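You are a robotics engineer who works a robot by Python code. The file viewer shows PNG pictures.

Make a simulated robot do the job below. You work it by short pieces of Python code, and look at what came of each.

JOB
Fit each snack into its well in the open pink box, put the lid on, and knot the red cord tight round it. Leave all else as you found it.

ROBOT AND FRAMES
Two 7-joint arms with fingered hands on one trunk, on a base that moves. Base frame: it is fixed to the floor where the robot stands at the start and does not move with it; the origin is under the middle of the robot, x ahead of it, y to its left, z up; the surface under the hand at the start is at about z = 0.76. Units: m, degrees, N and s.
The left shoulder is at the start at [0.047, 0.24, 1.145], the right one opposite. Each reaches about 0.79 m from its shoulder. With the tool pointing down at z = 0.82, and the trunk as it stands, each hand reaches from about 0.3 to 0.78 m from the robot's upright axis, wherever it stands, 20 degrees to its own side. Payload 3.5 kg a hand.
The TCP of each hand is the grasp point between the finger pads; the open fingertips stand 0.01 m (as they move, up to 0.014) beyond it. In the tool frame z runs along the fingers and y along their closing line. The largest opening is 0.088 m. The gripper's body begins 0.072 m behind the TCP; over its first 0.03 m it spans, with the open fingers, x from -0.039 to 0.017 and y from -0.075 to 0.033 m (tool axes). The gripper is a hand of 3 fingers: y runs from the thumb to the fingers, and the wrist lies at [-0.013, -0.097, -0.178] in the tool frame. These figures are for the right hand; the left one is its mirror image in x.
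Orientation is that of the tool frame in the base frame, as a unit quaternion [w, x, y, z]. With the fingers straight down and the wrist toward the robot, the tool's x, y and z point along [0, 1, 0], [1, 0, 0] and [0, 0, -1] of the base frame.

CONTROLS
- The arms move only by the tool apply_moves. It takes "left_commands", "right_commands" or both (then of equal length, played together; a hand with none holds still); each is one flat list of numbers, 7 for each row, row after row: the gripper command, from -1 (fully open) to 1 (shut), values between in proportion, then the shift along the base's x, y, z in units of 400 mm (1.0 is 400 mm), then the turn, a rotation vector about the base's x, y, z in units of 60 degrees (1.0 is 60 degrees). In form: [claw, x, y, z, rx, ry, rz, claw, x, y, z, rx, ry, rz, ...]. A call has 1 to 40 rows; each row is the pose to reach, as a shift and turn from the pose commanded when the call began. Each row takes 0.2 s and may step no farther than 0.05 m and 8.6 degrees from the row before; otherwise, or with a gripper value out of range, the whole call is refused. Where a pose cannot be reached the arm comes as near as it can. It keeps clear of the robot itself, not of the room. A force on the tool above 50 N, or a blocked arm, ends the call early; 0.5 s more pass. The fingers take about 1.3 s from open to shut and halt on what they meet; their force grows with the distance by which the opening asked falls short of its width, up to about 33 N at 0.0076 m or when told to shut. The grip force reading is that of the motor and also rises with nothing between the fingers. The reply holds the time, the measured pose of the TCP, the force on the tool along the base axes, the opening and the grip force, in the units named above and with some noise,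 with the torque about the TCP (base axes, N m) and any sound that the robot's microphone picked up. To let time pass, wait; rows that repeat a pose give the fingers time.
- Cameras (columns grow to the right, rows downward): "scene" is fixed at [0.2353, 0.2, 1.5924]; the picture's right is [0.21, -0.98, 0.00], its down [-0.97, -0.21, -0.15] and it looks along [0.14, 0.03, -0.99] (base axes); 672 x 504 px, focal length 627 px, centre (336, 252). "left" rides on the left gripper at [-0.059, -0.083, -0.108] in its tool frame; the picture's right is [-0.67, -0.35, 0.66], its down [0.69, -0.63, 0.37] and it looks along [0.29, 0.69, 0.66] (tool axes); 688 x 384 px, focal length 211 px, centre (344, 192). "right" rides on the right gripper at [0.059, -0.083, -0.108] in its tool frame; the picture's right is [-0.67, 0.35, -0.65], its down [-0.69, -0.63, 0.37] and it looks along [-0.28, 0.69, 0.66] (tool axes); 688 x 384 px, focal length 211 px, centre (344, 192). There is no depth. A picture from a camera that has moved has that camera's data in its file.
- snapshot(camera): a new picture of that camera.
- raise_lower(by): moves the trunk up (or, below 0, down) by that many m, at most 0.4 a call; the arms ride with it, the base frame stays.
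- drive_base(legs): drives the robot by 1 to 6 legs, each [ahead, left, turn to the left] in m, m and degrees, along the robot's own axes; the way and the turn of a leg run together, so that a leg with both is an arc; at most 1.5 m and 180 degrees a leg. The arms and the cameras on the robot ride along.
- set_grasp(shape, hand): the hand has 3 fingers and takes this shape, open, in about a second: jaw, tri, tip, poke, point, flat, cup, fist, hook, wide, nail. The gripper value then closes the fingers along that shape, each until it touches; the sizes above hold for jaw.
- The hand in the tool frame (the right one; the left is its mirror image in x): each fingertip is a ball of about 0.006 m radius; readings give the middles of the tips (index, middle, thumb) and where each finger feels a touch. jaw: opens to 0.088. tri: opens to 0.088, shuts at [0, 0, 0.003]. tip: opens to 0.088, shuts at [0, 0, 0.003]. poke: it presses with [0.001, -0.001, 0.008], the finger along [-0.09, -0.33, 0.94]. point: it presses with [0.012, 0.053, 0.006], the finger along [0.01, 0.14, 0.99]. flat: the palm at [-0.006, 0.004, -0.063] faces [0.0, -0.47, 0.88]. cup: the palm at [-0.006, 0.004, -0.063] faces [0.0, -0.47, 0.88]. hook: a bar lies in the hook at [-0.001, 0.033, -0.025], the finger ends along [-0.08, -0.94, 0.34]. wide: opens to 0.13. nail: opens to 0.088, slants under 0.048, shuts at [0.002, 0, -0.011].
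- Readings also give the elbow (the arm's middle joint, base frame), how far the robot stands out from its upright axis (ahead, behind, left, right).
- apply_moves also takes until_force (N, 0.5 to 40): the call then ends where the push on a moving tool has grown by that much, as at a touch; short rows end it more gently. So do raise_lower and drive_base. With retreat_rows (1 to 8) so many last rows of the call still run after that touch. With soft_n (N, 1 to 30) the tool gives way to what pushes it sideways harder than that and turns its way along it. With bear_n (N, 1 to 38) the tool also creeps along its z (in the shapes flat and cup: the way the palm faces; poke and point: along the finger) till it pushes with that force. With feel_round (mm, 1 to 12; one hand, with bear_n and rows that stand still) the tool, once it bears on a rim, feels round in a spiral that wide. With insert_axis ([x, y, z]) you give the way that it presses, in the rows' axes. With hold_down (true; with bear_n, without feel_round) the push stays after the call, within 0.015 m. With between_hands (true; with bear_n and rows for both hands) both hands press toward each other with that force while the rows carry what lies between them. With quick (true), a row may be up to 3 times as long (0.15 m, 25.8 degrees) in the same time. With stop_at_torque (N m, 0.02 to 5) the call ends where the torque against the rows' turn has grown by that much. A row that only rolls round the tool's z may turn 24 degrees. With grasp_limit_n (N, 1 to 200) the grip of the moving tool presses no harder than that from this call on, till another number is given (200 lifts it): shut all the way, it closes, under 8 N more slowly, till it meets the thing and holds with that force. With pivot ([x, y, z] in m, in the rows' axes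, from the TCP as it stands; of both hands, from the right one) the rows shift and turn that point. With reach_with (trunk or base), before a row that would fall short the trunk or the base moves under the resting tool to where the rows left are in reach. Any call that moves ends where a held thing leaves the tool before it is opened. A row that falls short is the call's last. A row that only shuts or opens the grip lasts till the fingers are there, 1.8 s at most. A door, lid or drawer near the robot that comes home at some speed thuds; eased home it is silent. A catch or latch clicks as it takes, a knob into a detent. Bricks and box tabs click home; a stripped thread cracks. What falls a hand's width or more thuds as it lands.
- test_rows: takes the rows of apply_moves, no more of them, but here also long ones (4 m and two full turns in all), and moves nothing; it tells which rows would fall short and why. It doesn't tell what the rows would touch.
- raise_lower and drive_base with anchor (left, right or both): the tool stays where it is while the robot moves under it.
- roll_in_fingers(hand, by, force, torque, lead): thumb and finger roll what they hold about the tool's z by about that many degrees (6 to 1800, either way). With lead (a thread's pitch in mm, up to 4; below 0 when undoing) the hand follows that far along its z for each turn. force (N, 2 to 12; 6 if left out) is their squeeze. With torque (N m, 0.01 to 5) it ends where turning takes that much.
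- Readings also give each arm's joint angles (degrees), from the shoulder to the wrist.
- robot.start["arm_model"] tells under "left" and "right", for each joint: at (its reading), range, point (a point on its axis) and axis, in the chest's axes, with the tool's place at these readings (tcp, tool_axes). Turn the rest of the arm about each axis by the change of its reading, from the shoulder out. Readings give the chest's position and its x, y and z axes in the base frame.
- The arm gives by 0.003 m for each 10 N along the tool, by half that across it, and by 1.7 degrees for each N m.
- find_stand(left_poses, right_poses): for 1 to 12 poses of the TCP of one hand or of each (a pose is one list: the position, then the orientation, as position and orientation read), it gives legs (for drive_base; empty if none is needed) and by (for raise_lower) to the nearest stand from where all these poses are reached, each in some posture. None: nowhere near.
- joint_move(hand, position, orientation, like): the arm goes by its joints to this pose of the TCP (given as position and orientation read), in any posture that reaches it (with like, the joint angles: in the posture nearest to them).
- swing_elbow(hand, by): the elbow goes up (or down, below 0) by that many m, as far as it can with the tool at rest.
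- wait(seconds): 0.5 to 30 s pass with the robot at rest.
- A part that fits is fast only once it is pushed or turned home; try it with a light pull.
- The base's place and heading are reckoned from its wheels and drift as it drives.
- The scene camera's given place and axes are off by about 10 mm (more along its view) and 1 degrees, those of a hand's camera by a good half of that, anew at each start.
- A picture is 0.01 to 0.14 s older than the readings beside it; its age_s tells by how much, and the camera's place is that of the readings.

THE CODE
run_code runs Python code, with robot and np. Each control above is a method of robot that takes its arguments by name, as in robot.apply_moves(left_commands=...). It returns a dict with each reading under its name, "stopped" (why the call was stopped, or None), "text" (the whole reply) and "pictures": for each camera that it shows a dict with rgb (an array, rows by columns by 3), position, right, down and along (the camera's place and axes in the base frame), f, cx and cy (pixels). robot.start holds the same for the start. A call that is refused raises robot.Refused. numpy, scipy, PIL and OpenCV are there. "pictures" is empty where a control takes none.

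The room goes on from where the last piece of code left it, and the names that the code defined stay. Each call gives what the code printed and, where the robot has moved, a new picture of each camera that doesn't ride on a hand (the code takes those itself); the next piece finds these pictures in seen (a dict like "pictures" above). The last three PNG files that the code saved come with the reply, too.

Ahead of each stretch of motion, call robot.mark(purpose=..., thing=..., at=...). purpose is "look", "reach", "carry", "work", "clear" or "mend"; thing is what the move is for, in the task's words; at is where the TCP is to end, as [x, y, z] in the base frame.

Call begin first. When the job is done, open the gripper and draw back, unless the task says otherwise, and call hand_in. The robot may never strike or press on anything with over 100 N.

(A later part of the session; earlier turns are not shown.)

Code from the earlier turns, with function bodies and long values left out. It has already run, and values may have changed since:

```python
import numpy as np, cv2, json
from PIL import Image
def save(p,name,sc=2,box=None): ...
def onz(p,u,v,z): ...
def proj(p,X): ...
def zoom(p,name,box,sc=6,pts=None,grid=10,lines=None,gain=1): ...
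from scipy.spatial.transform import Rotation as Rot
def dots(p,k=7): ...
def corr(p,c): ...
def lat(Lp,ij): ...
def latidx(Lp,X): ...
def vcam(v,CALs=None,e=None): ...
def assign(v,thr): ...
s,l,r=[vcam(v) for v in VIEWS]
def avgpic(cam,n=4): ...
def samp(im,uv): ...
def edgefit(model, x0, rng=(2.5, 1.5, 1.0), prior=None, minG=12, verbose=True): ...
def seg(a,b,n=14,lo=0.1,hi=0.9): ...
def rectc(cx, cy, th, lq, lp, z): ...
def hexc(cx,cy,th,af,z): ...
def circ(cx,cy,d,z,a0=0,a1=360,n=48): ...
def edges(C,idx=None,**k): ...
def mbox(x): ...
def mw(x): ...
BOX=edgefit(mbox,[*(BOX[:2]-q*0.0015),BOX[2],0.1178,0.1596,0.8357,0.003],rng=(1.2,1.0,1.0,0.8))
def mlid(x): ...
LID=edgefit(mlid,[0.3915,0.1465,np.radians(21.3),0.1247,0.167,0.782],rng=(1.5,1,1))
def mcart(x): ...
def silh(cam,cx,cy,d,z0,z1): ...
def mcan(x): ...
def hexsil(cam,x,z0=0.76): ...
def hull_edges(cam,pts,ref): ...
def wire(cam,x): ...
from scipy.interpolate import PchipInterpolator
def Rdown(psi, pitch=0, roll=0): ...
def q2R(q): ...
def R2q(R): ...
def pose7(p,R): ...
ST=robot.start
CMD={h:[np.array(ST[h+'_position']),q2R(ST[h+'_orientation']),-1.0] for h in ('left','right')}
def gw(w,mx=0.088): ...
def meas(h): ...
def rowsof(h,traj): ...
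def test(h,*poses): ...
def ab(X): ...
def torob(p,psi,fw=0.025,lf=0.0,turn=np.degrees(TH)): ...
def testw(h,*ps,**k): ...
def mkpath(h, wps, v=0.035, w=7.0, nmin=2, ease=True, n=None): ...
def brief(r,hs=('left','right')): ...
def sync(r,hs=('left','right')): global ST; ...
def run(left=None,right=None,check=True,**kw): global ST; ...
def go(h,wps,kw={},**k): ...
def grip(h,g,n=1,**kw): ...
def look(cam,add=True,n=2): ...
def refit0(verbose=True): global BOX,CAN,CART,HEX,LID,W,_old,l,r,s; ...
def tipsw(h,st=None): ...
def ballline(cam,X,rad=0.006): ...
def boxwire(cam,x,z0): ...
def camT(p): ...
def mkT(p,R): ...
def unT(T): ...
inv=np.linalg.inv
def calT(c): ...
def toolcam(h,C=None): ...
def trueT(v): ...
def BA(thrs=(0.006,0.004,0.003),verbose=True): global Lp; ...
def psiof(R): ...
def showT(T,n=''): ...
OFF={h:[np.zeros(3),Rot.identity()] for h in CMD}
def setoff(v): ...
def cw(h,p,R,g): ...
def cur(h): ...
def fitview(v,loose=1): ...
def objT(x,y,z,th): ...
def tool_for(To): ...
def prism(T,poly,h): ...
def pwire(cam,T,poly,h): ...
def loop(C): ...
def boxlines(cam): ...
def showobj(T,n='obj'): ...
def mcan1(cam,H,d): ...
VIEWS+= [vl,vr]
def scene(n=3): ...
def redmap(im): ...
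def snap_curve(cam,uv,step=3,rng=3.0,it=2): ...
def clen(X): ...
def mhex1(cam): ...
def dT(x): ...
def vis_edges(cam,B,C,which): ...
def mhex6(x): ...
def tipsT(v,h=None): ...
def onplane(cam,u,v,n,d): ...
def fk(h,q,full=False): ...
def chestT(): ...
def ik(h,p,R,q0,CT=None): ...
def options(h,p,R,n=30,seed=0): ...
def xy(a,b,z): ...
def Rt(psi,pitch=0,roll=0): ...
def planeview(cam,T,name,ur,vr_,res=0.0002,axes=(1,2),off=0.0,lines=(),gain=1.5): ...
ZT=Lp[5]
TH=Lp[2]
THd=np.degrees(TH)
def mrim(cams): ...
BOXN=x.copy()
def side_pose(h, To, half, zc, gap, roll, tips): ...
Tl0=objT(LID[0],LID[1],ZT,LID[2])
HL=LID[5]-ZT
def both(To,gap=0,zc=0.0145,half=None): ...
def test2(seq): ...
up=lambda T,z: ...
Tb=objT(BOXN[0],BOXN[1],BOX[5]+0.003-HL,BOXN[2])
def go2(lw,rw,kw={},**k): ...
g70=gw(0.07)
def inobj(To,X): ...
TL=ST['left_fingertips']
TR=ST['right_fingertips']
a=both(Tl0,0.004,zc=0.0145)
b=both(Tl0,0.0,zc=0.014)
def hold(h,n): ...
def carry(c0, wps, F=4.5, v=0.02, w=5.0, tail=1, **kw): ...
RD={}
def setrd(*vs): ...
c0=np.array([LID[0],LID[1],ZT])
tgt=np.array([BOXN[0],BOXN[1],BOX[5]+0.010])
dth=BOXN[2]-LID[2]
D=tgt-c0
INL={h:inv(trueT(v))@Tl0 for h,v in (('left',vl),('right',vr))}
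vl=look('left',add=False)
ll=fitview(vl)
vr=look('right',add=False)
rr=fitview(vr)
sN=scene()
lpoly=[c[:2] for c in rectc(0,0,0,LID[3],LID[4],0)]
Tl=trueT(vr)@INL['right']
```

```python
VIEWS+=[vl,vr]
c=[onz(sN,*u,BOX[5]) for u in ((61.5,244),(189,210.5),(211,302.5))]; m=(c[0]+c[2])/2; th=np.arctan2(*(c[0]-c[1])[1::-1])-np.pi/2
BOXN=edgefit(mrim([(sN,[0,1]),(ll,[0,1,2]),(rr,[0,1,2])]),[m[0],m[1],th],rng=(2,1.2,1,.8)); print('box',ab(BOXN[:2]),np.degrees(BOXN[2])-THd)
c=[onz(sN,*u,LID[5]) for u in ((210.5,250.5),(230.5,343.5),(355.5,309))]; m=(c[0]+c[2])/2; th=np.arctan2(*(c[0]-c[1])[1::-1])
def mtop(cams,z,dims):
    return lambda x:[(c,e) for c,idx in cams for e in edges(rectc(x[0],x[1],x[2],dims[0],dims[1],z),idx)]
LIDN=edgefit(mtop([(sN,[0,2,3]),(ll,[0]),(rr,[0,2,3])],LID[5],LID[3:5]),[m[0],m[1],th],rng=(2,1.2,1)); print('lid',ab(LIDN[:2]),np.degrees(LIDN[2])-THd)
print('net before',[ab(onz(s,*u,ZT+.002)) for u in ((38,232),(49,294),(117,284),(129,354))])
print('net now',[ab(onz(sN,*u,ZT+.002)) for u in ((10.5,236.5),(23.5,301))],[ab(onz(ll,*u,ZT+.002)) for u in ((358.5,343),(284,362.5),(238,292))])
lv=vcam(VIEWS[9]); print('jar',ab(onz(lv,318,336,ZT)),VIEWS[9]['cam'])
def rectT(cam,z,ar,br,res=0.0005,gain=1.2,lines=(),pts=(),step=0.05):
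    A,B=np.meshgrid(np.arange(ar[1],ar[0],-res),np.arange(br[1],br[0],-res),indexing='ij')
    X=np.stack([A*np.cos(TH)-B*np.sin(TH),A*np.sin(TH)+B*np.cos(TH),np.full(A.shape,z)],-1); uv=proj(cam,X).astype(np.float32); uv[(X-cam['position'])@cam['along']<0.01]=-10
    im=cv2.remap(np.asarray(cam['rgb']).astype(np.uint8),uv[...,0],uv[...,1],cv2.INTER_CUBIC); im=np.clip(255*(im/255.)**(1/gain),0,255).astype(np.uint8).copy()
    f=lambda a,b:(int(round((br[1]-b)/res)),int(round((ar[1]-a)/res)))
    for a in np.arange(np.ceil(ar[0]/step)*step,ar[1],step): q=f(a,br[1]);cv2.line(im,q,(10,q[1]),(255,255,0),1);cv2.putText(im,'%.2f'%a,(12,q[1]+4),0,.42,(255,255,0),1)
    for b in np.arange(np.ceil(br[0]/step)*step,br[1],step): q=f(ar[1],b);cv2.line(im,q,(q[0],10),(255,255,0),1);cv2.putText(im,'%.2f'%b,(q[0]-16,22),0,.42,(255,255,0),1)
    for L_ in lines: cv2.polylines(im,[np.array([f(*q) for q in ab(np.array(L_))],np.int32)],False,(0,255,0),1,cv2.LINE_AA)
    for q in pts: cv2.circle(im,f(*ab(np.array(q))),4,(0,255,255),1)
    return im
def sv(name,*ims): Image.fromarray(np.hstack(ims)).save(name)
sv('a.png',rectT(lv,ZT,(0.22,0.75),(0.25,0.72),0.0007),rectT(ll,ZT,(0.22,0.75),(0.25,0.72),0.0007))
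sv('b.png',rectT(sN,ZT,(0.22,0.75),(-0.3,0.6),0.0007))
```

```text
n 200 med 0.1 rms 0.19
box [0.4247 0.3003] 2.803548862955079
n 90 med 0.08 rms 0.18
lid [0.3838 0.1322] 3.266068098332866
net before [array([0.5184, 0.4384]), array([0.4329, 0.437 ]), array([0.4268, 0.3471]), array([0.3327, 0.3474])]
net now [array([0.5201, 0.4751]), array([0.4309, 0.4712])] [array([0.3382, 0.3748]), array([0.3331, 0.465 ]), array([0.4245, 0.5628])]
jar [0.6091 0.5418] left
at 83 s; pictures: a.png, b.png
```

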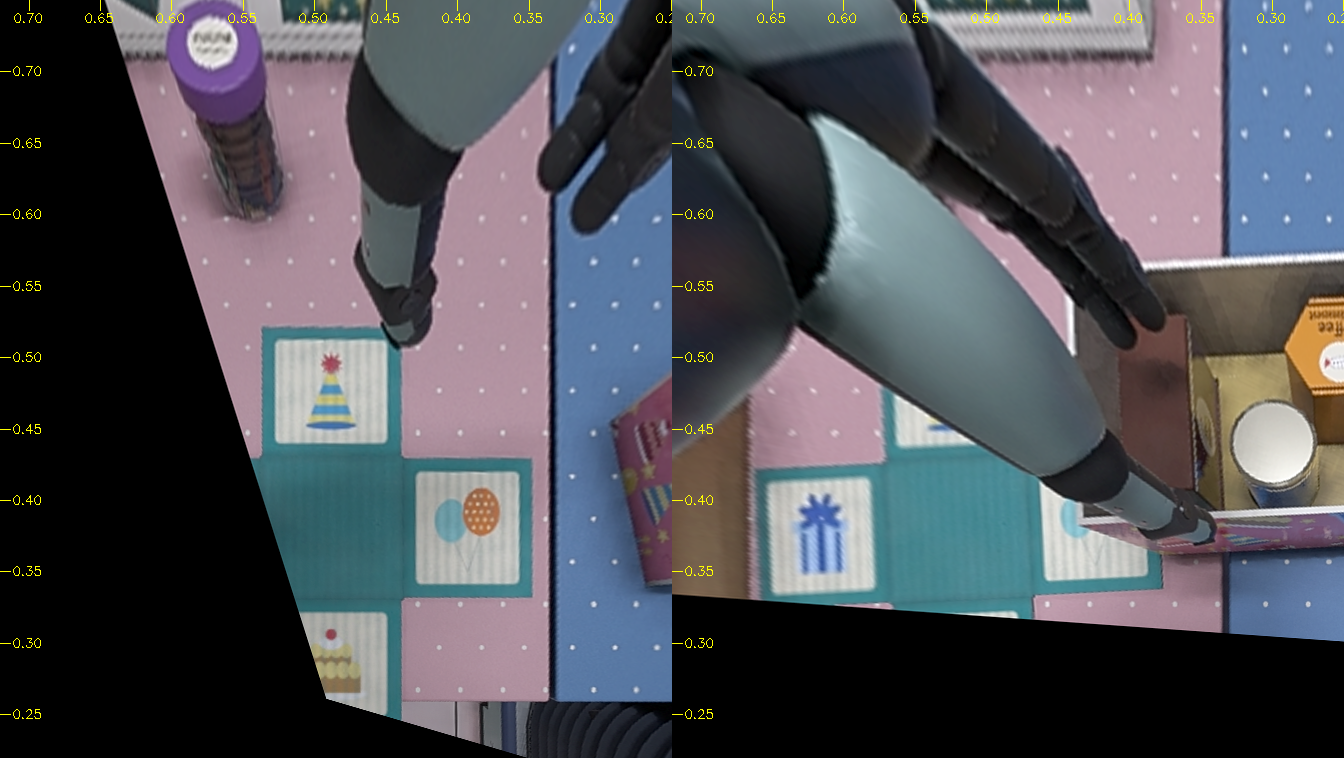

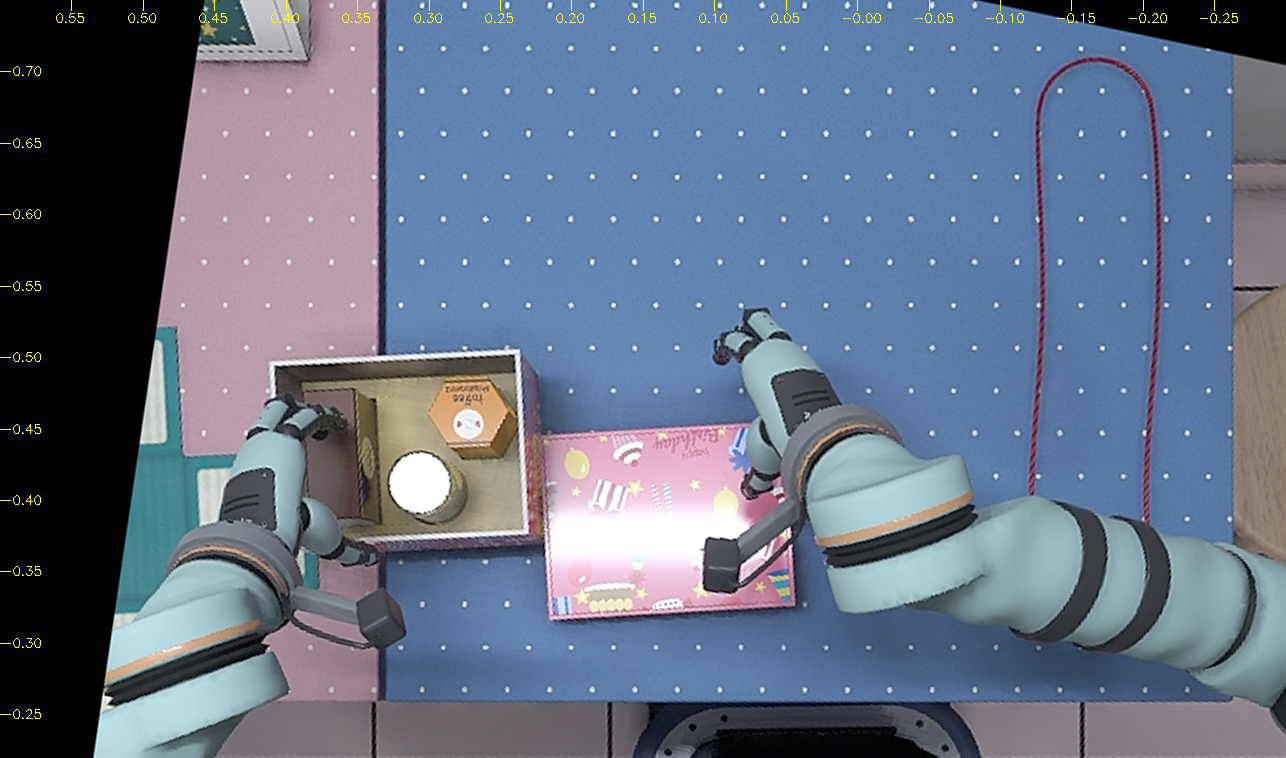

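```python
def best(h,p,R):
    out=[]
    for q0 in ([20,40,-45,115,35,-90,100],[55,35,-70,100,50,-100,120],[85,35,-100,100,60,-80,130],[20,70,-14,94,140,-90,-40],[50,40,-45,90,100,-80,20]):
        q,e,el,mg=ik(h,p,R,np.array(q0,float))
        if e<2 and q[5]<0 and el[2]>0.9: out.append((mg,q,el))
    if not out: return 'none'
    mg,q,el=max(out,key=lambda a:a[0]); return 'm%.0f %s el%.2f'%(mg,q.round(0).astype(int),el[2])
def objab(a,b,z,th): p=xy(a,b,z); return objT(p[0],p[1],z,np.radians(th+THd))
for th in (-15,-30,-45):
    T=objab(0.56,0.22,0.817,th); q=both(T); print('lid',th,'L',best('left',*q[0]),'R',best('right',*q[1]))
    T=objab(0.56,0.22,ZT,th+90); q=both(T,zc=0.04,half=0.059); print('box',th,'L',best('left',*q[0]),'R',best('right',*q[1]))
for th in (-70,-90):
    T=objab(0.55,-0.03,ZT,th+90); q=both(T,zc=0.04,half=0.059); print('site',th,'L',best('left',*q[0]),'R',best('right',*q[1]))
q=both(objT(LIDN[0],LIDN[1],ZT,LIDN[2])); print('lid pick L',best('left',*q[0]),'R',best('right',*q[1]))
```

```text
lid -15 L m60 [ 32  46 -18  84  78 -69  25] el0.99 R m27 [ 68   4 -69  72  48 -97 135] el1.02
box -15 L m0 [  29   24  -32  103   53 -148  172] el0.92 R none
lid -30 L m68 [ 43  48 -28  70  96 -67   2] el1.02 R m17 [  64   -6  -63   67   46 -114  151] el1.01
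box -30 L m32 [  23   26  -26  107   38 -127  140] el0.91 R none
lid -45 L m50 [ 54  44 -35  52 112 -73 -20] el1.04 R m5 [  62  -18  -54   55   41 -125  165] el1.00
box -45 L m36 [  20   29  -21  108   33 -109  115] el0.91 R none
site -70 L m42 [  45   19  -53   95   38 -104  122] el0.95 R m56 [ 41  33 -39  88  58 -65  51] el0.97
site -90 L m51 [ 58  32 -68  93  46 -76 107] el1.02 R m45 [ 34  30 -38  99  41 -79  82] el0.94
lid pick L m16 [ -7  29 -15 128  36 -80  60] el0.90 R m32 [ 33  19 -64 112  28 -98 114] el0.91
at 83 s; pictures: none, as the robot has not moved
```

```python
for a,b,th in ((0.56,0.22,-20),(0.56,0.22,-25),(0.54,0.1,-40),(0.53,-0.03,-50),(0.53,-0.03,-60),(0.53,-0.03,-70),(0.53,-0.06,-70)):
    for z in (0,0.04):
        q=both(objab(a,b,ZT+z,th),zc=0.04,half=0.08); print(a,b,th,z,'L',best('left',*q[0]),'R',best('right',*q[1]))
```

```text
0.56 0.22 -20 0 L m68 [ 35  46 -24  76  82 -62  14] el0.99 R m22 [ 65  -1 -69  65  43 -97 139] el1.01
0.56 0.22 -20 0.04 L m63 [ 36  48 -21  81  84 -69  20] el1.00 R m24 [  68    1  -67   71   49 -104  141] el1.02
0.56 0.22 -25 0 L m69 [ 39  47 -29  71  90 -61   6] el1.01 R m19 [  64   -4  -67   63   43 -102  144] el1.01
0.56 0.22 -25 0.04 L m67 [ 39  48 -23  77  89 -69  12] el1.01 R m21 [  67   -2  -65   69   49 -110  147] el1.02
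0.54 0.1 -40 0 L m67 [ 55  44 -56  72  97 -50   5] el1.04 R m16 [  31   -7  -41   89   14 -121  135] el0.90
0.54 0.1 -40 0.04 L m67 [ 52  44 -45  77  94 -61  11] el1.04 R m18 [  41    0  -48   94   39 -139  154] el0.92
0.53 -0.03 -50 0 L m52 [ 67  29 -69  61 100 -47   3] el1.05 R m0 [  35   21  -54  108   51 -143  172] el0.92
0.53 -0.03 -50 0.04 L m54 [ 68  31 -65  67  98 -53  10] el1.07 R m9 [  30   13  -42  113   48 -152  163] el0.90
0.53 -0.03 -60 0 L m44 [ 68  21 -61  47 110 -57 -16] el1.05 R none
0.53 -0.03 -60 0.04 L m47 [ 69  24 -57  54 107 -62  -7] el1.06 R none
0.53 -0.03 -70 0 L m19 [ 73   8 -50  21 116 -70 -36] el1.06 R none
0.53 -0.03 -70 0.04 L m35 [ 73  15 -52  37 114 -72 -24] el1.07 R none
0.53 -0.06 -70 0 L none R none
0.53 -0.06 -70 0.04 L m28 [ 76  10 -55  30 117 -70 -26] el1.08 R none
at 83 s; pictures: none, as the robot has not moved
```

```python
setoff(vl); setoff(vr)
TB=objT(BOXN[0],BOXN[1],ZT,BOXN[2]); HB=BOX[5]-ZT
GW=mkT([-0.028,-(BOX[4]/2-0.0015),HB-0.012+0.003],Rdown(90))
pw,Rw=unT(TB@GW); g30=gw(0.028)
robot.mark(purpose='mend',thing='pink box',at=list(pw))
pn=xy(0.3795,0.518,ZT+0.035)
go2([cw('left',xy(0.39,0.42,0.865),Rt(-5,0,-6),g70),cw('left',pn,Rt(-20),g70)],[cw('right',xy(0.42,0.16,0.875),Rt(55,0,6),gw(0.045)),cw('right',pw+[0,0,0.032],Rw,g30)])
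vl=look('left',add=False); vr=look('right'); rr=fitview(vr); setoff(vr); print(inobj(TB,tipsT(vr)))
save(rr,'a.png'); save(vcam(vl),'b.png')
```

```text
off left [ 0.299  -1.4449  0.9319] [ 0.0473  0.0075 -0.2635]
off right [0.5081 0.4793 0.626 ] [ 0.0129 -0.0512  0.0106]
t 87.3 stopped: None
left [0.13   0.6283 0.7951] psi 4.6 z [ 0.002 -0.007 -1.   ] F [-0.1, 0.7, 0.2] T [-0.01, -0.04, 0.03] w 0.0705 gf 0.1
   tips [[-0.0045, 0.0402, 0.003], [0.0091, 0.0392, 0.0038], [0.0, -0.0414, 0.0027]] q [-15.9, 74.2, -0.7, 94.8, 106.0, -41.4, -24.0] elbow [-0.1949, 0.4928, 1.0862]
right [0.273  0.3662 0.859 ] psi 117.5 z [-0.005  0.003 -1.   ] F [-0.3, -0.1, 0.2] T [-0.01, -0.03, 0.0] w 0.0296 gf 0.0
   tips [[0.0043, 0.0198, 0.0032], [-0.009, 0.02, 0.0025], [-0.0006, -0.0209, 0.002]] q [67.5, 1.2, -61.8, 75.3, 83.2, -70.9, 4.3] elbow [0.3757, 0.0011, 1.023]
  > left joints allow a turn about the tool's z of: [220.0, -10.0]
  > right joints allow a turn about the tool's z of: [80.0, -50.0]
right 57 / 57 rms 0.13 e [-2.4  0.3 -0.7 -2.6 -0.1  0.9]
off right [ 1.0879 -0.9492  1.5855] [0.1993 0.248  0.028 ]
[[-0.0325 -0.0602  0.0968]
 [-0.0192 -0.06    0.0975]
 [-0.0275 -0.1009  0.0978]]
at 87 s; pictures: scene, a.png, b.png
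```

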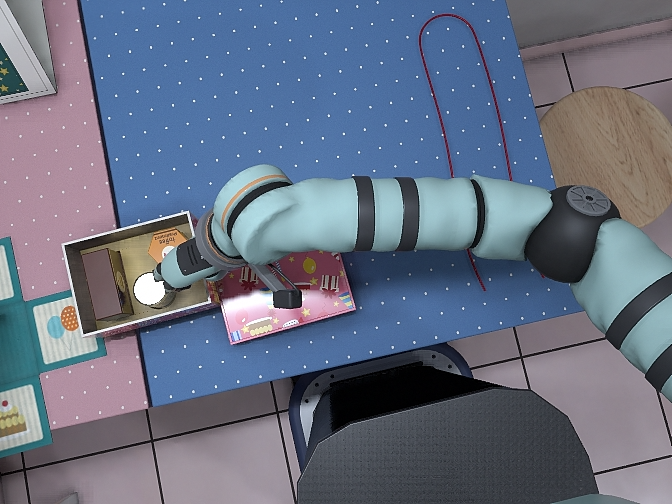

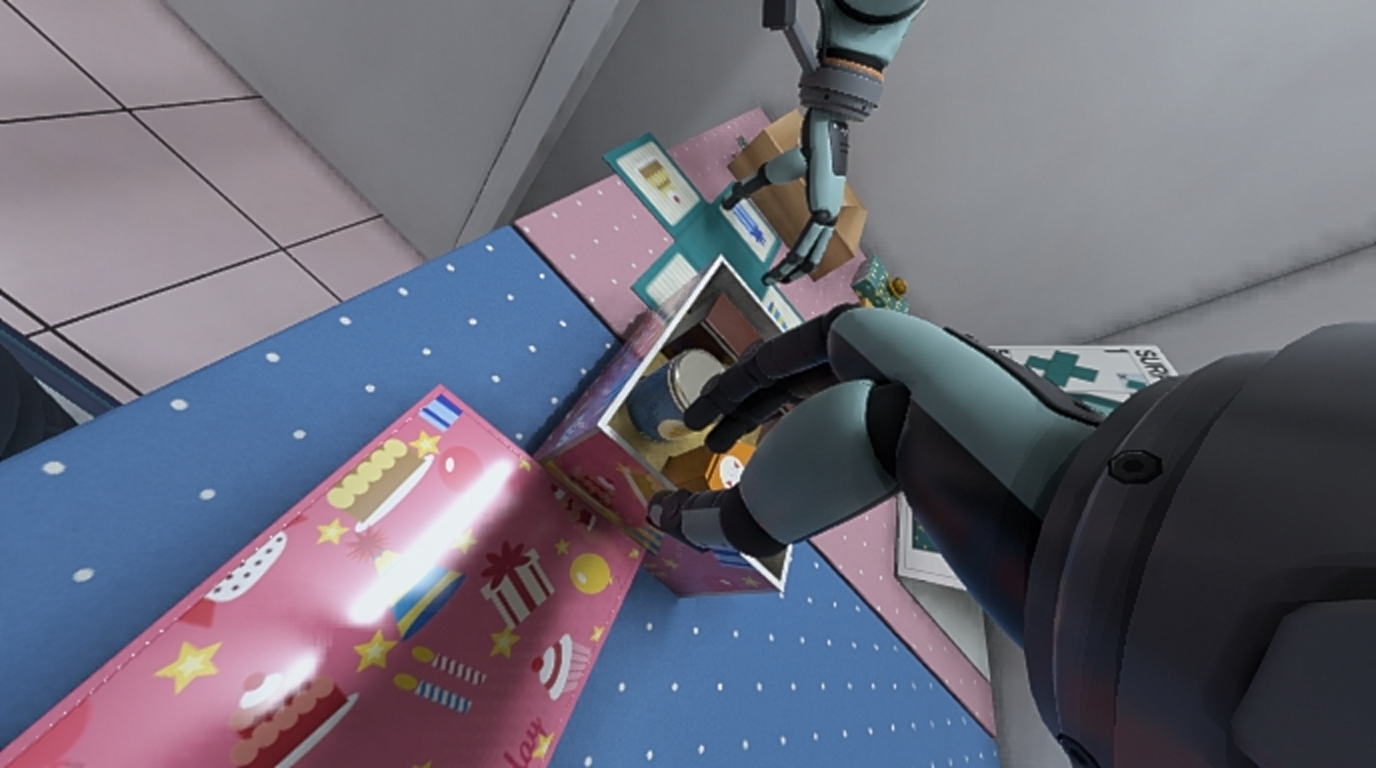

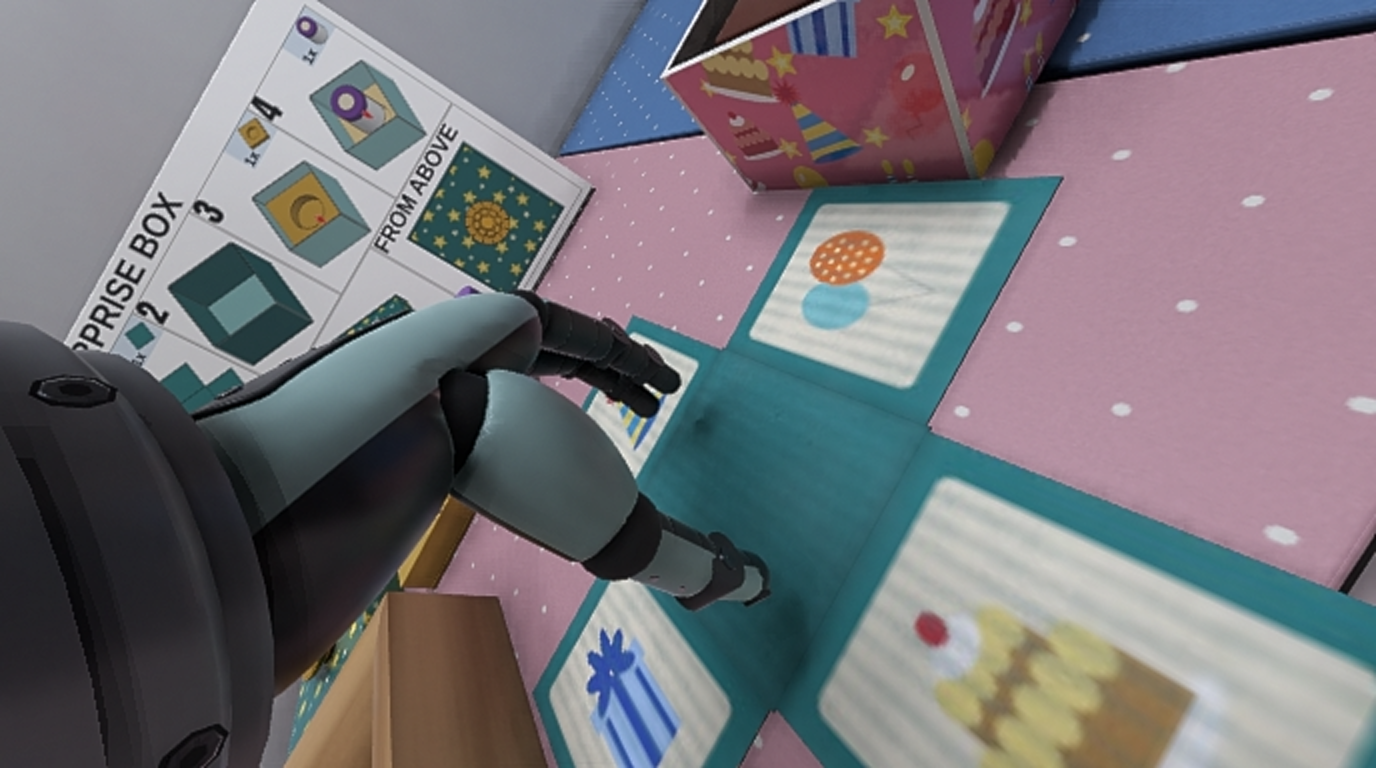

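```python
go('right',[cw('right',pw,Rw,gw(0.02))],v=0.014)
grip('right',1.0,grasp_limit_n=25)
vr=look('right',add=False); rr=fitview(vr); setoff(vr)
GW=inv(TB)@trueT(vr)
def boxtool(a,b,th,dz=0): return unT(objab(a,b,ZT+dz,th)@GW)
robot.mark(purpose='mend',thing='pink box',at=list(boxtool(0.575,0.08,-35)[0]))
go('right',[cw('right',*boxtool(0.47,0.3035,2.8,0.0005),1),cw('right',*boxtool(0.53,0.30,2,0.0005),1)],v=0.02)
sN=scene(); vr=look('right',add=False); rr=fitview(vr); T=trueT(vr)@inv(GW)
sv('a.png',rectT(sN,ZT,(0.25,0.72),(-0.1,0.55),0.0006))
zoom(rr,'b.png',(180,80,480,330),3,lines=[proj(rr,loop(rectc(T[0,3],T[1,3],np.arctan2(T[1,0],T[0,0]),*BOX[3:6])))])
```

```text
t 88.8 stopped: None
right [0.2731 0.3677 0.8254] psi 117.5 z [ 0.004 -0.009 -1.   ] F [0.6, 0.2, 0.3] T [-0.01, 0.01, 0.02] w 0.0203 gf 0.2
   tips [[0.0043, 0.0157, 0.0029], [-0.0089, 0.0167, 0.0033], [0.0, -0.0158, 0.0017]] q [65.0, -1.0, -63.5, 70.5, 80.7, -67.6, 0.1] elbow [0.3634, 0.0002, 1.0101]
  > right joints allow a turn about the tool's z of: [70.0, -40.0]
t 90.8 stopped: None
right [0.2701 0.3674 0.8267] psi 117.5 z [ 0.006 -0.007 -1.   ] F [-0.3, 0.2, 0.2] T [0.0, 0.0, 0.01] w 0.0 gf 24.6
   tips [[0.0053, 0.0046, 0.0041], [-0.0109, 0.0052, 0.0026], [-0.0005, -0.0031, 0.0017]] q [65.1, -1.0, -63.5, 70.6, 80.7, -67.6, 0.3] elbow [0.3634, 0.0002, 1.0101]
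  > left_mean force: [-0.23, 0.01, -0.02]
  > right_mean force: [-0.13, 0.07, 0.19]
  > right_touch: [[0.0054, 0.0023, 0.0033], [-0.0114, 0.0022, 0.0021], [-0.0002, -0.001, 0.0013]]
  > right joints allow a turn about the tool's z of: [70.0, -40.0]
right 48 / 48 rms 0.14 e [-2.   0.8 -1.4 -0.3 -1.4  0.3]
off right [-0.076  -0.8004  0.6302] [-0.186   0.0249  0.0678]
t 93.7 stopped: None
right [0.3675 0.4107 0.8279] psi 117.0 z [ 0.    -0.002 -1.   ] F [-0.3, -0.4, -0.3] T [0.0, 0.07, 0.04] w 0.0 gf 24.6
   tips [[0.0068, 0.0031, 0.0026], [-0.012, 0.0058, 0.003], [-0.0013, -0.0051, 0.002]] q [81.3, -8.9, -69.2, 30.0, 113.4, -58.3, -34.9] elbow [0.3442, 0.0608, 1.0781]
  > right_touch: [[0.0048, 0.0003, 0.0022], [-0.0137, 0.0027, 0.0044], [-0.0014, -0.0029, 0.0017]]
  > right joints allow a turn about the tool's z of: [20.0, 0.0]
right 69 / 69 rms 0.13 e [-0.8 -0.1 -2.1  0.4  1.1 -0.5]
at 94 s; pictures: scene, a.png, b.png
```

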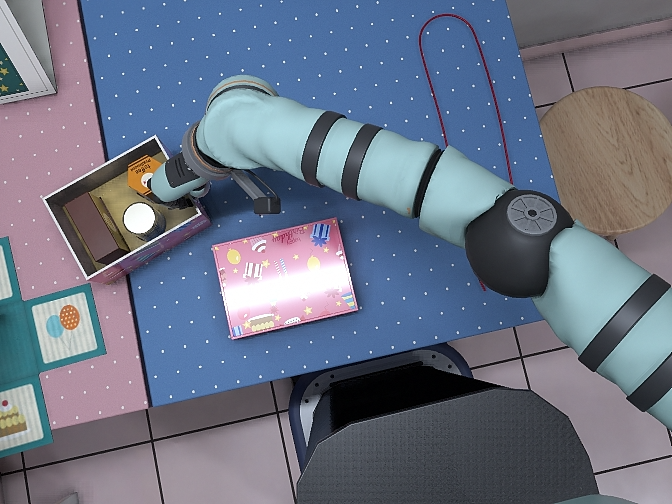

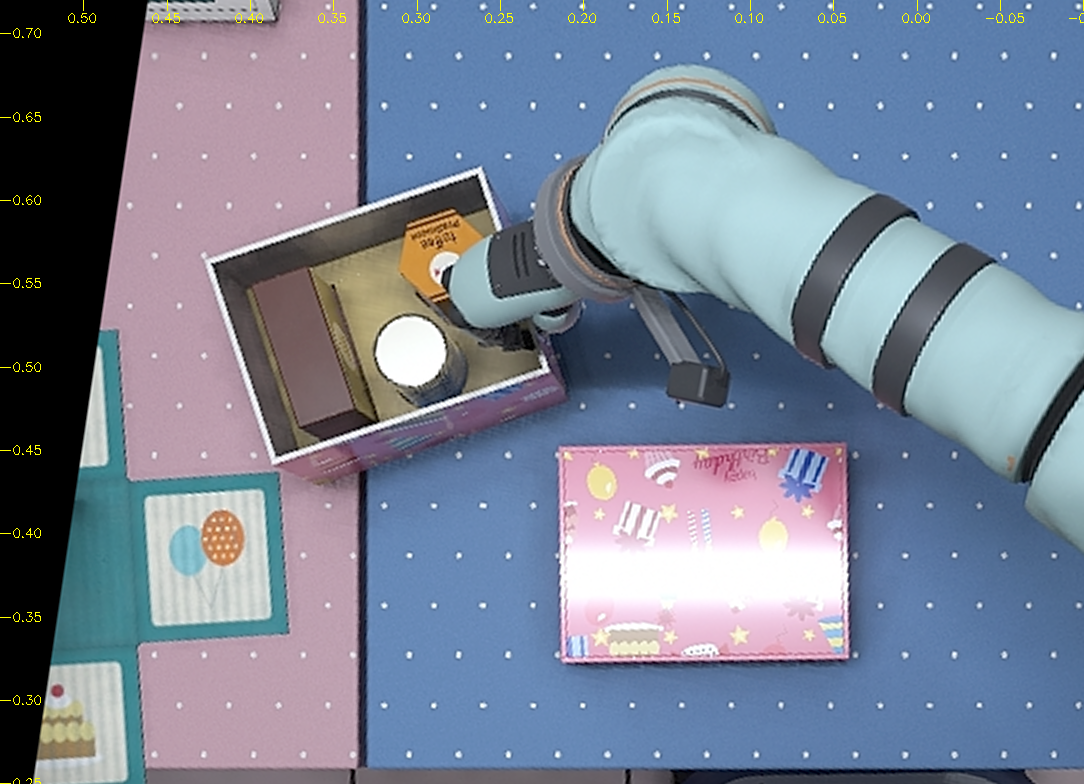

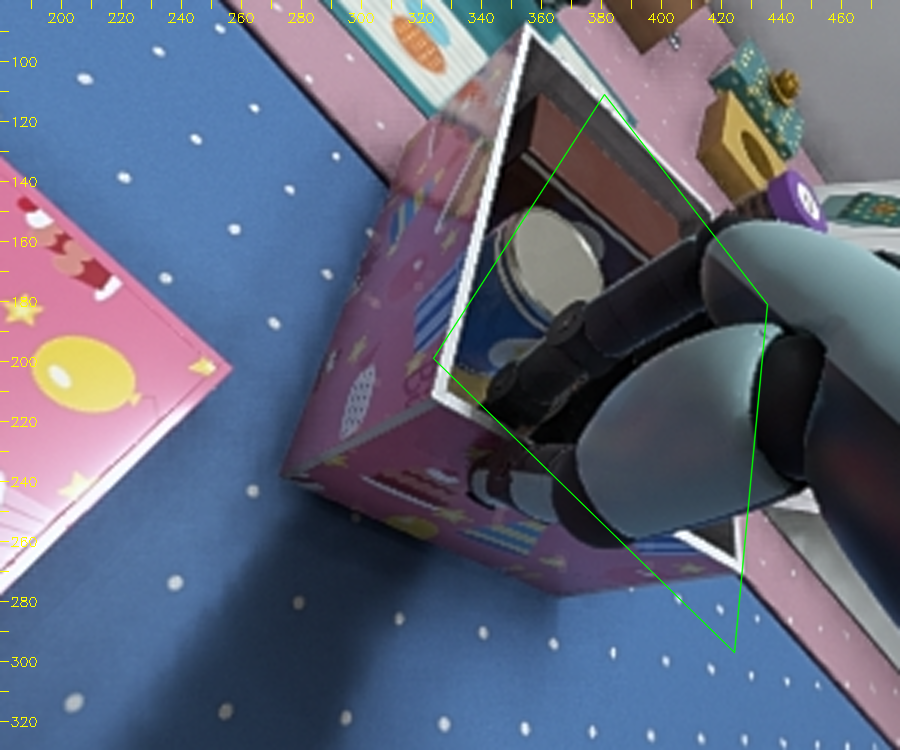

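```python
c=[onz(sN,*u,BOX[5]) for u in ((43.5,199.5),(156,135.5),(86.5,281))]; m=(c[1]+c[2])/2; th=np.arctan2(*(c[0]-c[1])[1::-1])-np.pi/2
BOXN=edgefit(mrim([(sN,[0,2,3])]),[m[0],m[1],th],rng=(2,1.2,1,.8)); print('box',ab(BOXN[:2]),np.degrees(BOXN[2])-THd)
TBn=objT(BOXN[0],BOXN[1],ZT,BOXN[2]); G=inv(TBn)@trueT(vr); gp=G[:2,3]; print(gp,psiof(unT(G)[1]))
def simdrag(path,n=400):
    # path: (a,b,psi) of the pinch; returns box states
    P_=np.array(path); d=np.r_[0,np.cumsum(np.linalg.norm(np.diff(P_[:,:2],axis=0),axis=1))]; f=PchipInterpolator(d,P_)(np.linspace(0,d[-1],n))
    th=BOXN[2]-TH; c2=0.053**2; k=0.065/np.radians(18); out=[]
    for i in range(n-1):
        v=f[i+1,:2]-f[i,:2]; R2=np.array([[np.cos(th),-np.sin(th)],[np.sin(th),np.cos(th)]]); r_=R2@gp; rp=np.array([-r_[1],r_[0]])
        tau=k*(np.radians(f[i+1,2]-90)-th)
        def g(w):
            vc=v-w*rp; N=np.sqrt(vc@vc+c2*w*w)+1e-12; return c2*w/N-rp@vc/N+k*w-tau
        from scipy.optimize import brentq
        th+=brentq(g,-1,1); R2=np.array([[np.cos(th),-np.sin(th)],[np.sin(th),np.cos(th)]]); cc=f[i+1,:2]-R2@gp
        out.append([*cc,np.degrees(th),*np.array([cc+R2@[sx*.059,sy*.08] for sx in (-1,1) for sy in (-1,1)]).ravel()])
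    return np.array(out)
p0,R0=cur('right'); s0_=[*ab(p0),psiof(R0)-THd]
path=[s0_,(0.54,0.17,78),(0.553,0.11,62),(0.535,0.06,52),(0.507,0.03,48)]
o=simdrag(path); print(o[::40,:3].round(3),o[-1].round(3))
C=o[:,3:].reshape(-1,2); print('min a over lid',C[(C[:,1]>0.03)&(C[:,1]<0.225),0].min())
```

```text
n 84 med 0.1 rms 0.12
box [0.51   0.3028] 18.56365032743244
[-0.0313 -0.0765] 73.87756299612552
[[  0.51    0.303  18.58 ]
 [  0.527   0.286  16.977]
 [  0.546   0.268  12.638]
 [  0.563   0.247   7.046]
 [  0.577   0.223   1.251]
 [  0.59    0.198  -4.716]
 [  0.598   0.172 -10.885]
 [  0.599   0.144 -17.84 ]
 [  0.595   0.119 -23.409]
 [  0.587   0.097 -28.226]] [  0.575   0.077 -32.763   0.482   0.042   0.568   0.177   0.581  -0.022   0.668   0.113]
min a over lid 0.479080763223185
at 94 s; pictures: none, as the robot has not moved
```

```python
zz=p0[2]-0.0007
robot.mark(purpose='mend',thing='pink box',at=list(xy(0.507,0.03,zz)))
go('right',[cw('right',xy(a,b,zz),Rt(ps),1) for a,b,ps in path[1:]],v=0.02)
grip('right',gw(0.02))
robot.mark(purpose='mend',thing='green card',at=list(xy(0.381,0.486,ZT+0.011)))
p0,R0,_=CMD['left']
r_=run(left=[(p0-[0,0,z],R0,g70) for z in (0.010,0.018,0.023,0.028)],until_force=2.5)
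sN=scene(); sv('a.png',rectT(sN,ZT,(0.25,0.72),(-0.27,0.55),0.0007))
vl=look('left',add=False); save(vcam(vl),'b.png')
```

```text
t 97.5 stopped: None
right [0.4466 0.2378 0.8256] psi 72.6 z [-0.003  0.005 -1.   ] F [-1.0, -0.3, -0.5] T [0.01, -0.04, 0.01] w 0.0 gf 25.3
   tips [[0.0039, 0.004, 0.0031], [-0.0099, 0.0045, 0.0019], [0.0021, -0.0052, 0.0024]] q [78.6, 35.2, -89.9, 95.9, 58.3, -47.4, 63.0] elbow [0.4766, -0.1266, 1.1117]
  > right_touch: [[0.0044, 0.0007, 0.0031], [-0.0088, 0.0011, 0.0018], [0.002, -0.0019, 0.002]]
  > right joints allow a turn about the tool's z of: [90.0, -10.0]
t 98.8 stopped: None
right [0.4467 0.2378 0.8259] psi 72.5 z [-0.003  0.005 -1.   ] F [-0.2, 0.2, 1.0] T [0.0, -0.01, -0.01] w 0.0209 gf 0.1
   tips [[0.005, 0.0167, 0.0034], [-0.0087, 0.0167, 0.0026], [0.0005, -0.0174, 0.002]] q [78.6, 35.3, -89.9, 96.0, 58.3, -47.5, 63.1] elbow [0.4766, -0.1266, 1.1117]
  > left_mean force: [-0.42, 0.21, 0.03]
  > right_mean force: [-0.13, -0.03, -0.26]
  > right joints allow a turn about the tool's z of: [90.0, -10.0]
t 100.6 stopped: stopped in row 4 (left hand): the force on the tool changed by as much as was asked; the commanded pose now lies on the row's line, as far along as the tool got
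left [0.1287 0.6298 0.7715] psi 4.6 z [ 0.002 -0.007 -1.   ] F [-0.3, 1.1, -0.1] T [0.0, -0.01, -0.01] w 0.0703 gf 0.0
   tips [[-0.0045, 0.0402, 0.003], [0.0093, 0.0407, 0.0027], [0.0, -0.0414, 0.0027]] q [-13.1, 70.5, -3.4, 91.3, 104.9, -41.4, -27.1] elbow [-0.1899, 0.4909, 1.0656]
  > left joints allow a turn about the tool's z of: [220.0, -10.0]
  > stopped in row 4 (left hand): the force on the tool changed by as much as was asked; the commanded pose now lies on the row's line, as far along as the tool got
at 101 s; pictures: scene, a.png, b.png
```

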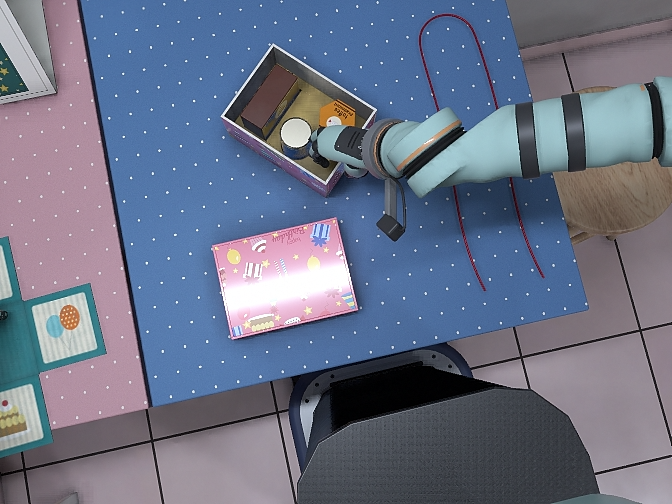

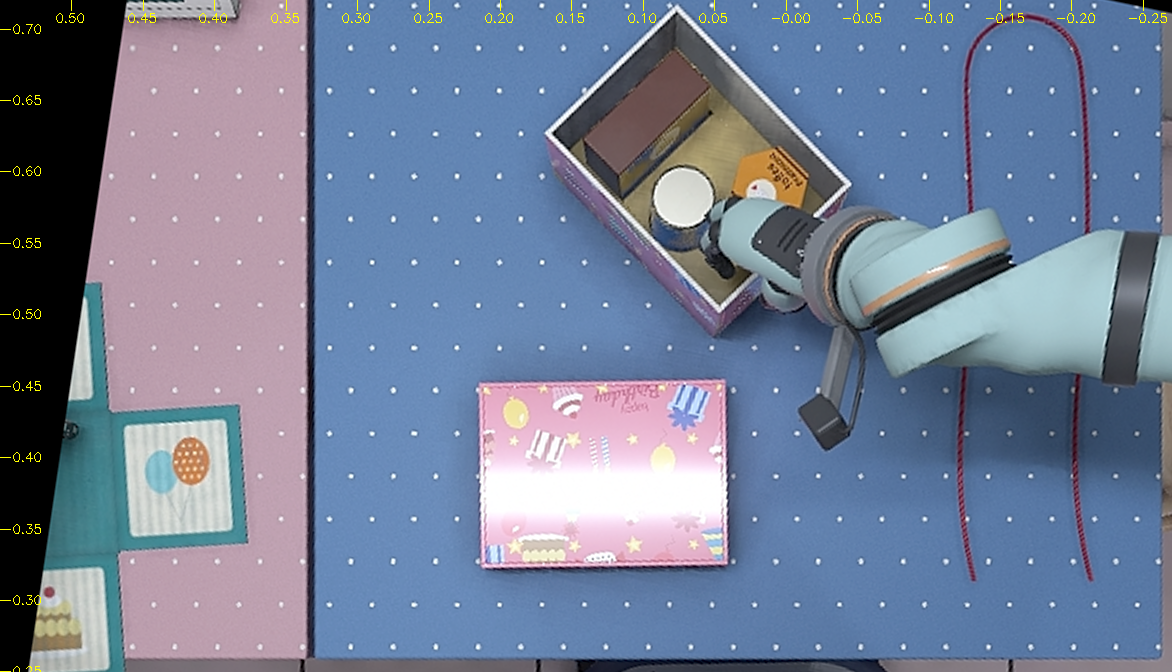

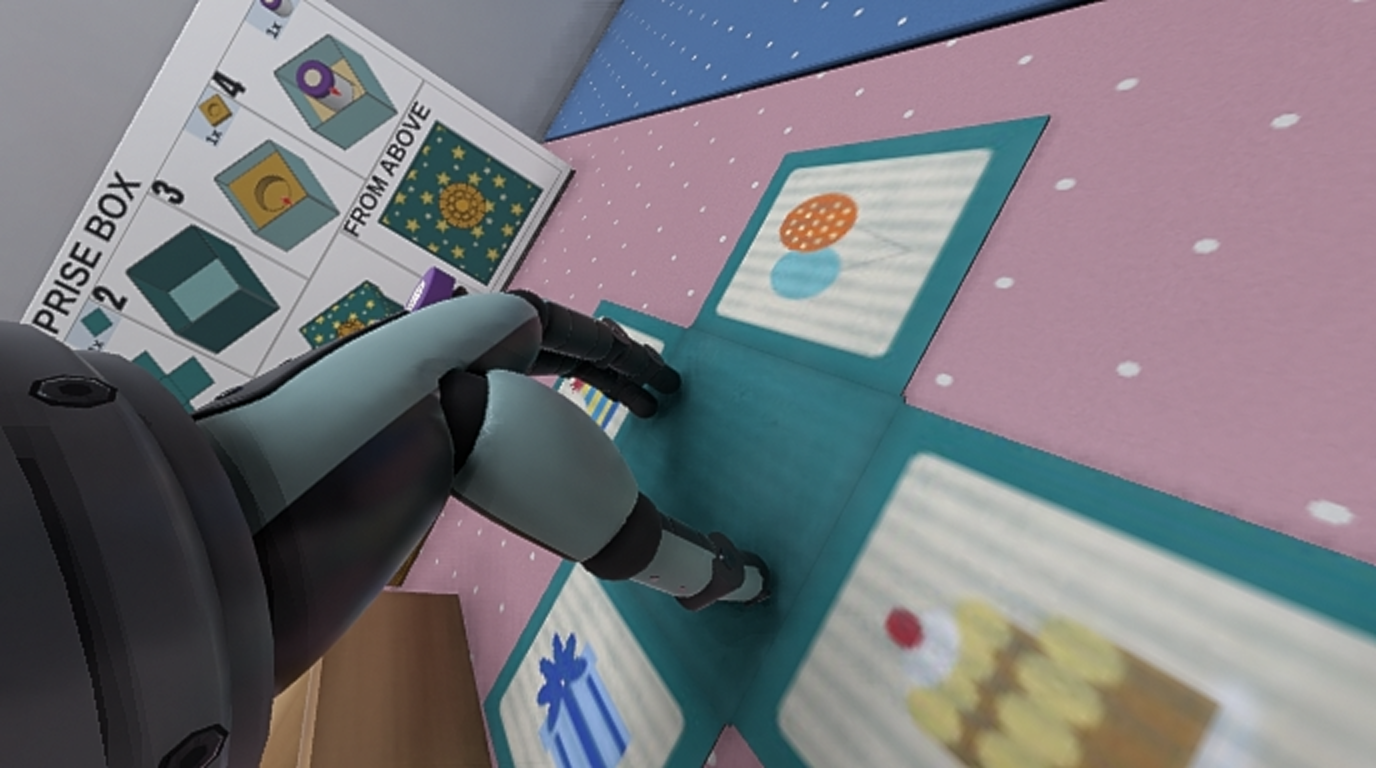

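```python
p0,R0,_=CMD['left']; d=xy(0.0015,-0.032,0); dR=lambda k:Rot.from_rotvec([0,0,np.radians(-2.9*k)])
dn=np.array([0,0,-0.002])
run(left=[(p0+dn,R0,g70)]+[(p0+dn+d*k,dR(k)*R0,g70) for k in (0.1,0.35,0.65,0.9,1)])
sN=scene(); sv('a.png',rectT(sN,ZT,(0.22,0.6),(0.25,0.6),0.0006),rectT(s,ZT,(0.22,0.6),(0.25,0.6),0.0006))
```

```text
t 102.2 stopped: None
left [0.1447 0.6019 0.7703] psi 2.2 z [ 0.006 -0.003 -1.   ] F [-1.8, 1.1, 6.4] T [0.08, -0.29, 0.15] w 0.0705 gf 0.1
   tips [[-0.0045, 0.0402, 0.003], [0.0091, 0.0411, 0.0025], [0.0, -0.0414, 0.0027]] q [-12.6, 70.7, -5.8, 96.1, 99.3, -39.4, -22.6] elbow [-0.1895, 0.4904, 1.0675]
  > left_touch: [-, [0.0078, 0.0426, 0.0102], -]
  > left joints allow a turn about the tool's z of: [220.0, -10.0]
at 102 s; pictures: scene, a.png
```

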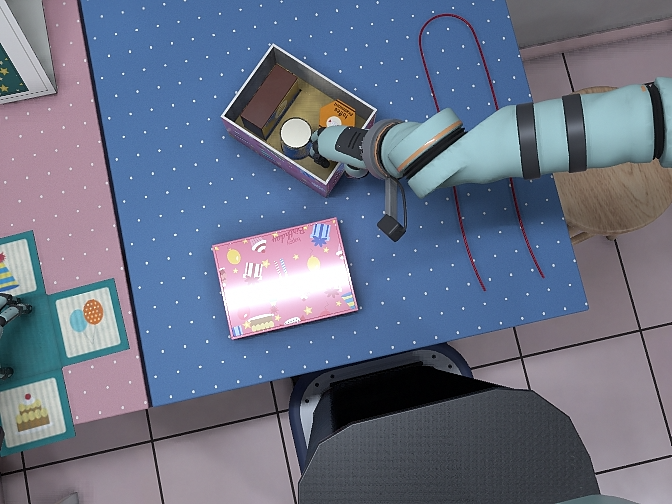

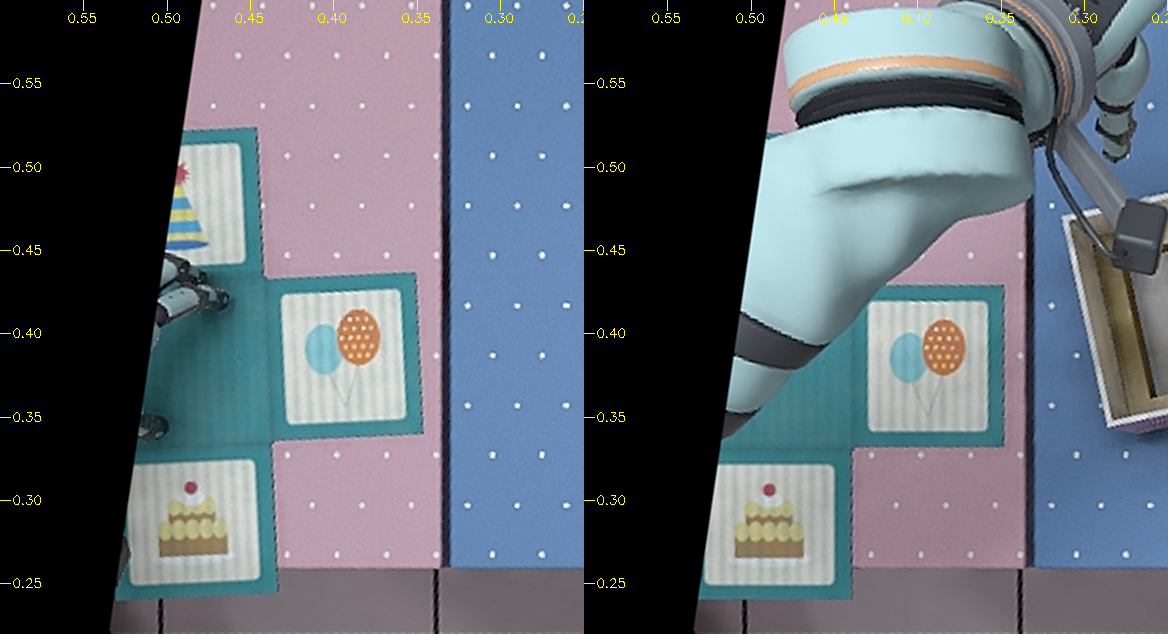

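```python
vr=look('right'); rr=fitview(vr); setoff(vr)
c=[onz(sN,*u,BOX[5]) for u in ((221,115),(273,43.5),(376,110),(326,183))]; m=np.mean(c,0); th=np.arctan2(*(c[1]-c[0])[1::-1])
BOXN=edgefit(mrim([(sN,[0,2,3])]),[m[0],m[1],th],rng=(2,1.2,1,.8)); print('box',ab(BOXN[:2]),np.degrees(BOXN[2])-THd)
c=[onz(sN,*u,LID[5]) for u in ((211.5,245.5),(232.5,338),(357.5,309))]; m=(c[0]+c[2])/2; th=np.arctan2(*(c[0]-c[1])[1::-1])
LIDN=edgefit(mtop([(sN,[0,1,2,3])],LID[5],LID[3:5]),[m[0],m[1],th],rng=(2,1.2,1)); print('lid',ab(LIDN[:2]),np.degrees(LIDN[2])-THd)
Tl0=objT(LIDN[0],LIDN[1],ZT,LIDN[2]); Tb=objT(BOXN[0],BOXN[1],BOX[5]+0.003-HL,BOXN[2])
for roll in (15,25,35):
  for T in (Tl0,up(Tl0,0.095),up(Tb,0.035),Tb):
    print(roll,'L',best('left',*side_pose('left',T,LID[4]/2,0.013,0,roll,TL)),'R',best('right',*side_pose('right',T,LID[4]/2,0.013,0,roll,TR)))
```

```text
right 109 / 111 rms 0.12 e [ 0.2  1.5 -0.7 -0.6  0.3  0.6]
off right [-1.0148 -1.0146  0.5825] [ 0.11    0.1906 -0.0722]
n 84 med 0.1 rms 0.09
box [0.5813 0.0642] -45.80794697681195
n 56 med 0.1 rms 0.15
lid [0.3862 0.127 ] 0.7266982155529895
15 L m17 [ -1  45 -26 127  36 -69  73] el0.95 R m32 [  30   19  -63  112   26 -100  115] el0.90
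15 L m4 [   0   33   -8  140   56 -100   71] el0.91 R m20 [  38   17  -58  124   46 -124  125] el0.92
15 L m51 [ 67  34 -52  53 111 -64  -5] el1.07 R m18 [  42    1  -40   94   40 -143  154] el0.93
15 L m45 [ 67  33 -59  47 117 -58 -12] el1.07 R m16 [  43    4  -46   90   40 -135  156] el0.93
25 L m21 [ -9  32 -11 123  49 -65  50] el0.91 R m30 [ 27  23 -62 114  20 -85 113] el0.90
25 L m7 [ -4  40  -6 137  60 -82  69] el0.94 R m17 [  34   22  -57  127   38 -107  121] el0.92
25 L m36 [ 68  29 -46  38 123 -74 -11] el1.07 R m19 [  31   -4  -36  100   15 -123  137] el0.90
25 L m25 [ 70  25 -52  27 130 -71 -21] el1.07 R m11 [  42   11  -53   96   36 -125  161] el0.93
35 L m25 [ -8  43 -16 119  56 -46  50] el0.95 R m30 [ 23  27 -60 114  14 -68 112] el0.90
35 L m11 [ -7  43  -4 133  66 -67  62] el0.95 R m16 [ 26  25 -53 128  30 -90 113] el0.91
35 L none R m10 [  40   14  -52  105   29 -122  162] el0.93
35 L none R m8 [  40   15  -56  101   25 -115  164] el0.93
at 102 s; pictures: none, as the robot has not moved
```

```python
def both(To,gap=0,zc=0.0145,half=None,rl=18,rr_=15): 
    half=LID[4]/2 if half is None else half
    return side_pose('left',To,half-0.0015,zc,gap,rl,TL),side_pose('right',To,half-0.0015,zc,gap,rr_,TR)
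OFF['left']=[np.array([-0.0005,-0.0013,0.002]),Rot.identity()]; OFF['right']=[np.array([0,0.0005,0.0005]),Rot.identity()]
(pl,Rl_),(pr,Rr_)=both(Tl0,0.007)
robot.mark(purpose='reach',thing='lid',at=list(pr))
pL,RL=cur('left'); pR,RR=cur('right')
go2([cw('left',pL+[0,0,0.025],RL,g70),cw('left',xy(0.39,0.30,0.825),Rt(-5,0,-12),g70),cw('left',pl+[0,0,0.012],Rl_,g70)],
    [cw('right',pR+[0,0,0.035],RR,gw(0.022)),cw('right',xy(0.42,0.01,0.865),Rt(15,0,10),gw(0.06)),cw('right',pr+[0,0,0.035],Rr_,g70),cw('right',pr+[0,0,0.012],Rr_,g70)])
vl=look('left'); ll=fitview(vl); vr=look('right'); rr=fitview(vr); setoff(vl); setoff(vr)
print(inobj(Tl0,tipsT(vl)),inobj(Tl0,tipsT(vr)),LID[4]/2)
zoom(ll,'a.png',(280,20,688,330),3,lines=pwire(ll,Tl0,lpoly,HL));zoom(rr,'b.png',(0,20,408,330),3,lines=pwire(rr,Tl0,lpoly,HL))
```

```text
t 105.2 stopped: None
left [0.2573 0.365  0.7878] psi 28.4 z [ 0.139 -0.272 -0.952] F [1.0, 0.8, -0.6] T [0.02, 0.03, -0.03] w 0.07 gf 0.1
   tips [[-0.0045, 0.0402, 0.003], [0.0091, 0.0411, 0.0025], [0.0, -0.0414, 0.0027]] q [-3.2, 44.4, -20.5, 128.1, 41.4, -69.3, 69.1] elbow [-0.1428, 0.423, 0.9457]
right [0.3385 0.1866 0.7882] psi 22.1 z [-0.099  0.244 -0.965] F [0.0, -0.4, -0.3] T [0.03, 0.0, -0.04] w 0.0712 gf 0.1
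   tips [[0.0051, 0.0411, 0.0028], [-0.0101, 0.04, 0.0044], [0.0002, -0.0417, 0.0027]] q [58.4, 28.2, -88.0, 116.3, 41.1, -100.7, 147.0] elbow [0.4286, -0.1412, 1.0054]
  > left joints allow a turn about the tool's z of: [40.0, -70.0]
  > right joints allow a turn about the tool's z of: [50.0, -300.0]
left 55 / 56 rms 0.12 e [ 0.2 -0.7  0.7 -0.2  0.8  1.5]
right 74 / 77 rms 0.14 e [1.7 0.4 0.6 0.8 2.1 1.2]
off left [ 1.34   -2.6924  0.8583] [ 0.0588  0.3796 -0.3397]
off right [-0.0333 -0.171  -0.8132] [ 0.2268 -0.046  -0.1399]
[[ 0.0416  0.0929  0.0261]
 [ 0.0419  0.106   0.0224]
 [-0.0401  0.0936  0.0254]] [[ 0.0409 -0.0954  0.0253]
 [ 0.039  -0.1096  0.0198]
 [-0.0421 -0.0954  0.024 ]] 0.08394194532599003
at 105 s; pictures: scene, a.png, b.png
```

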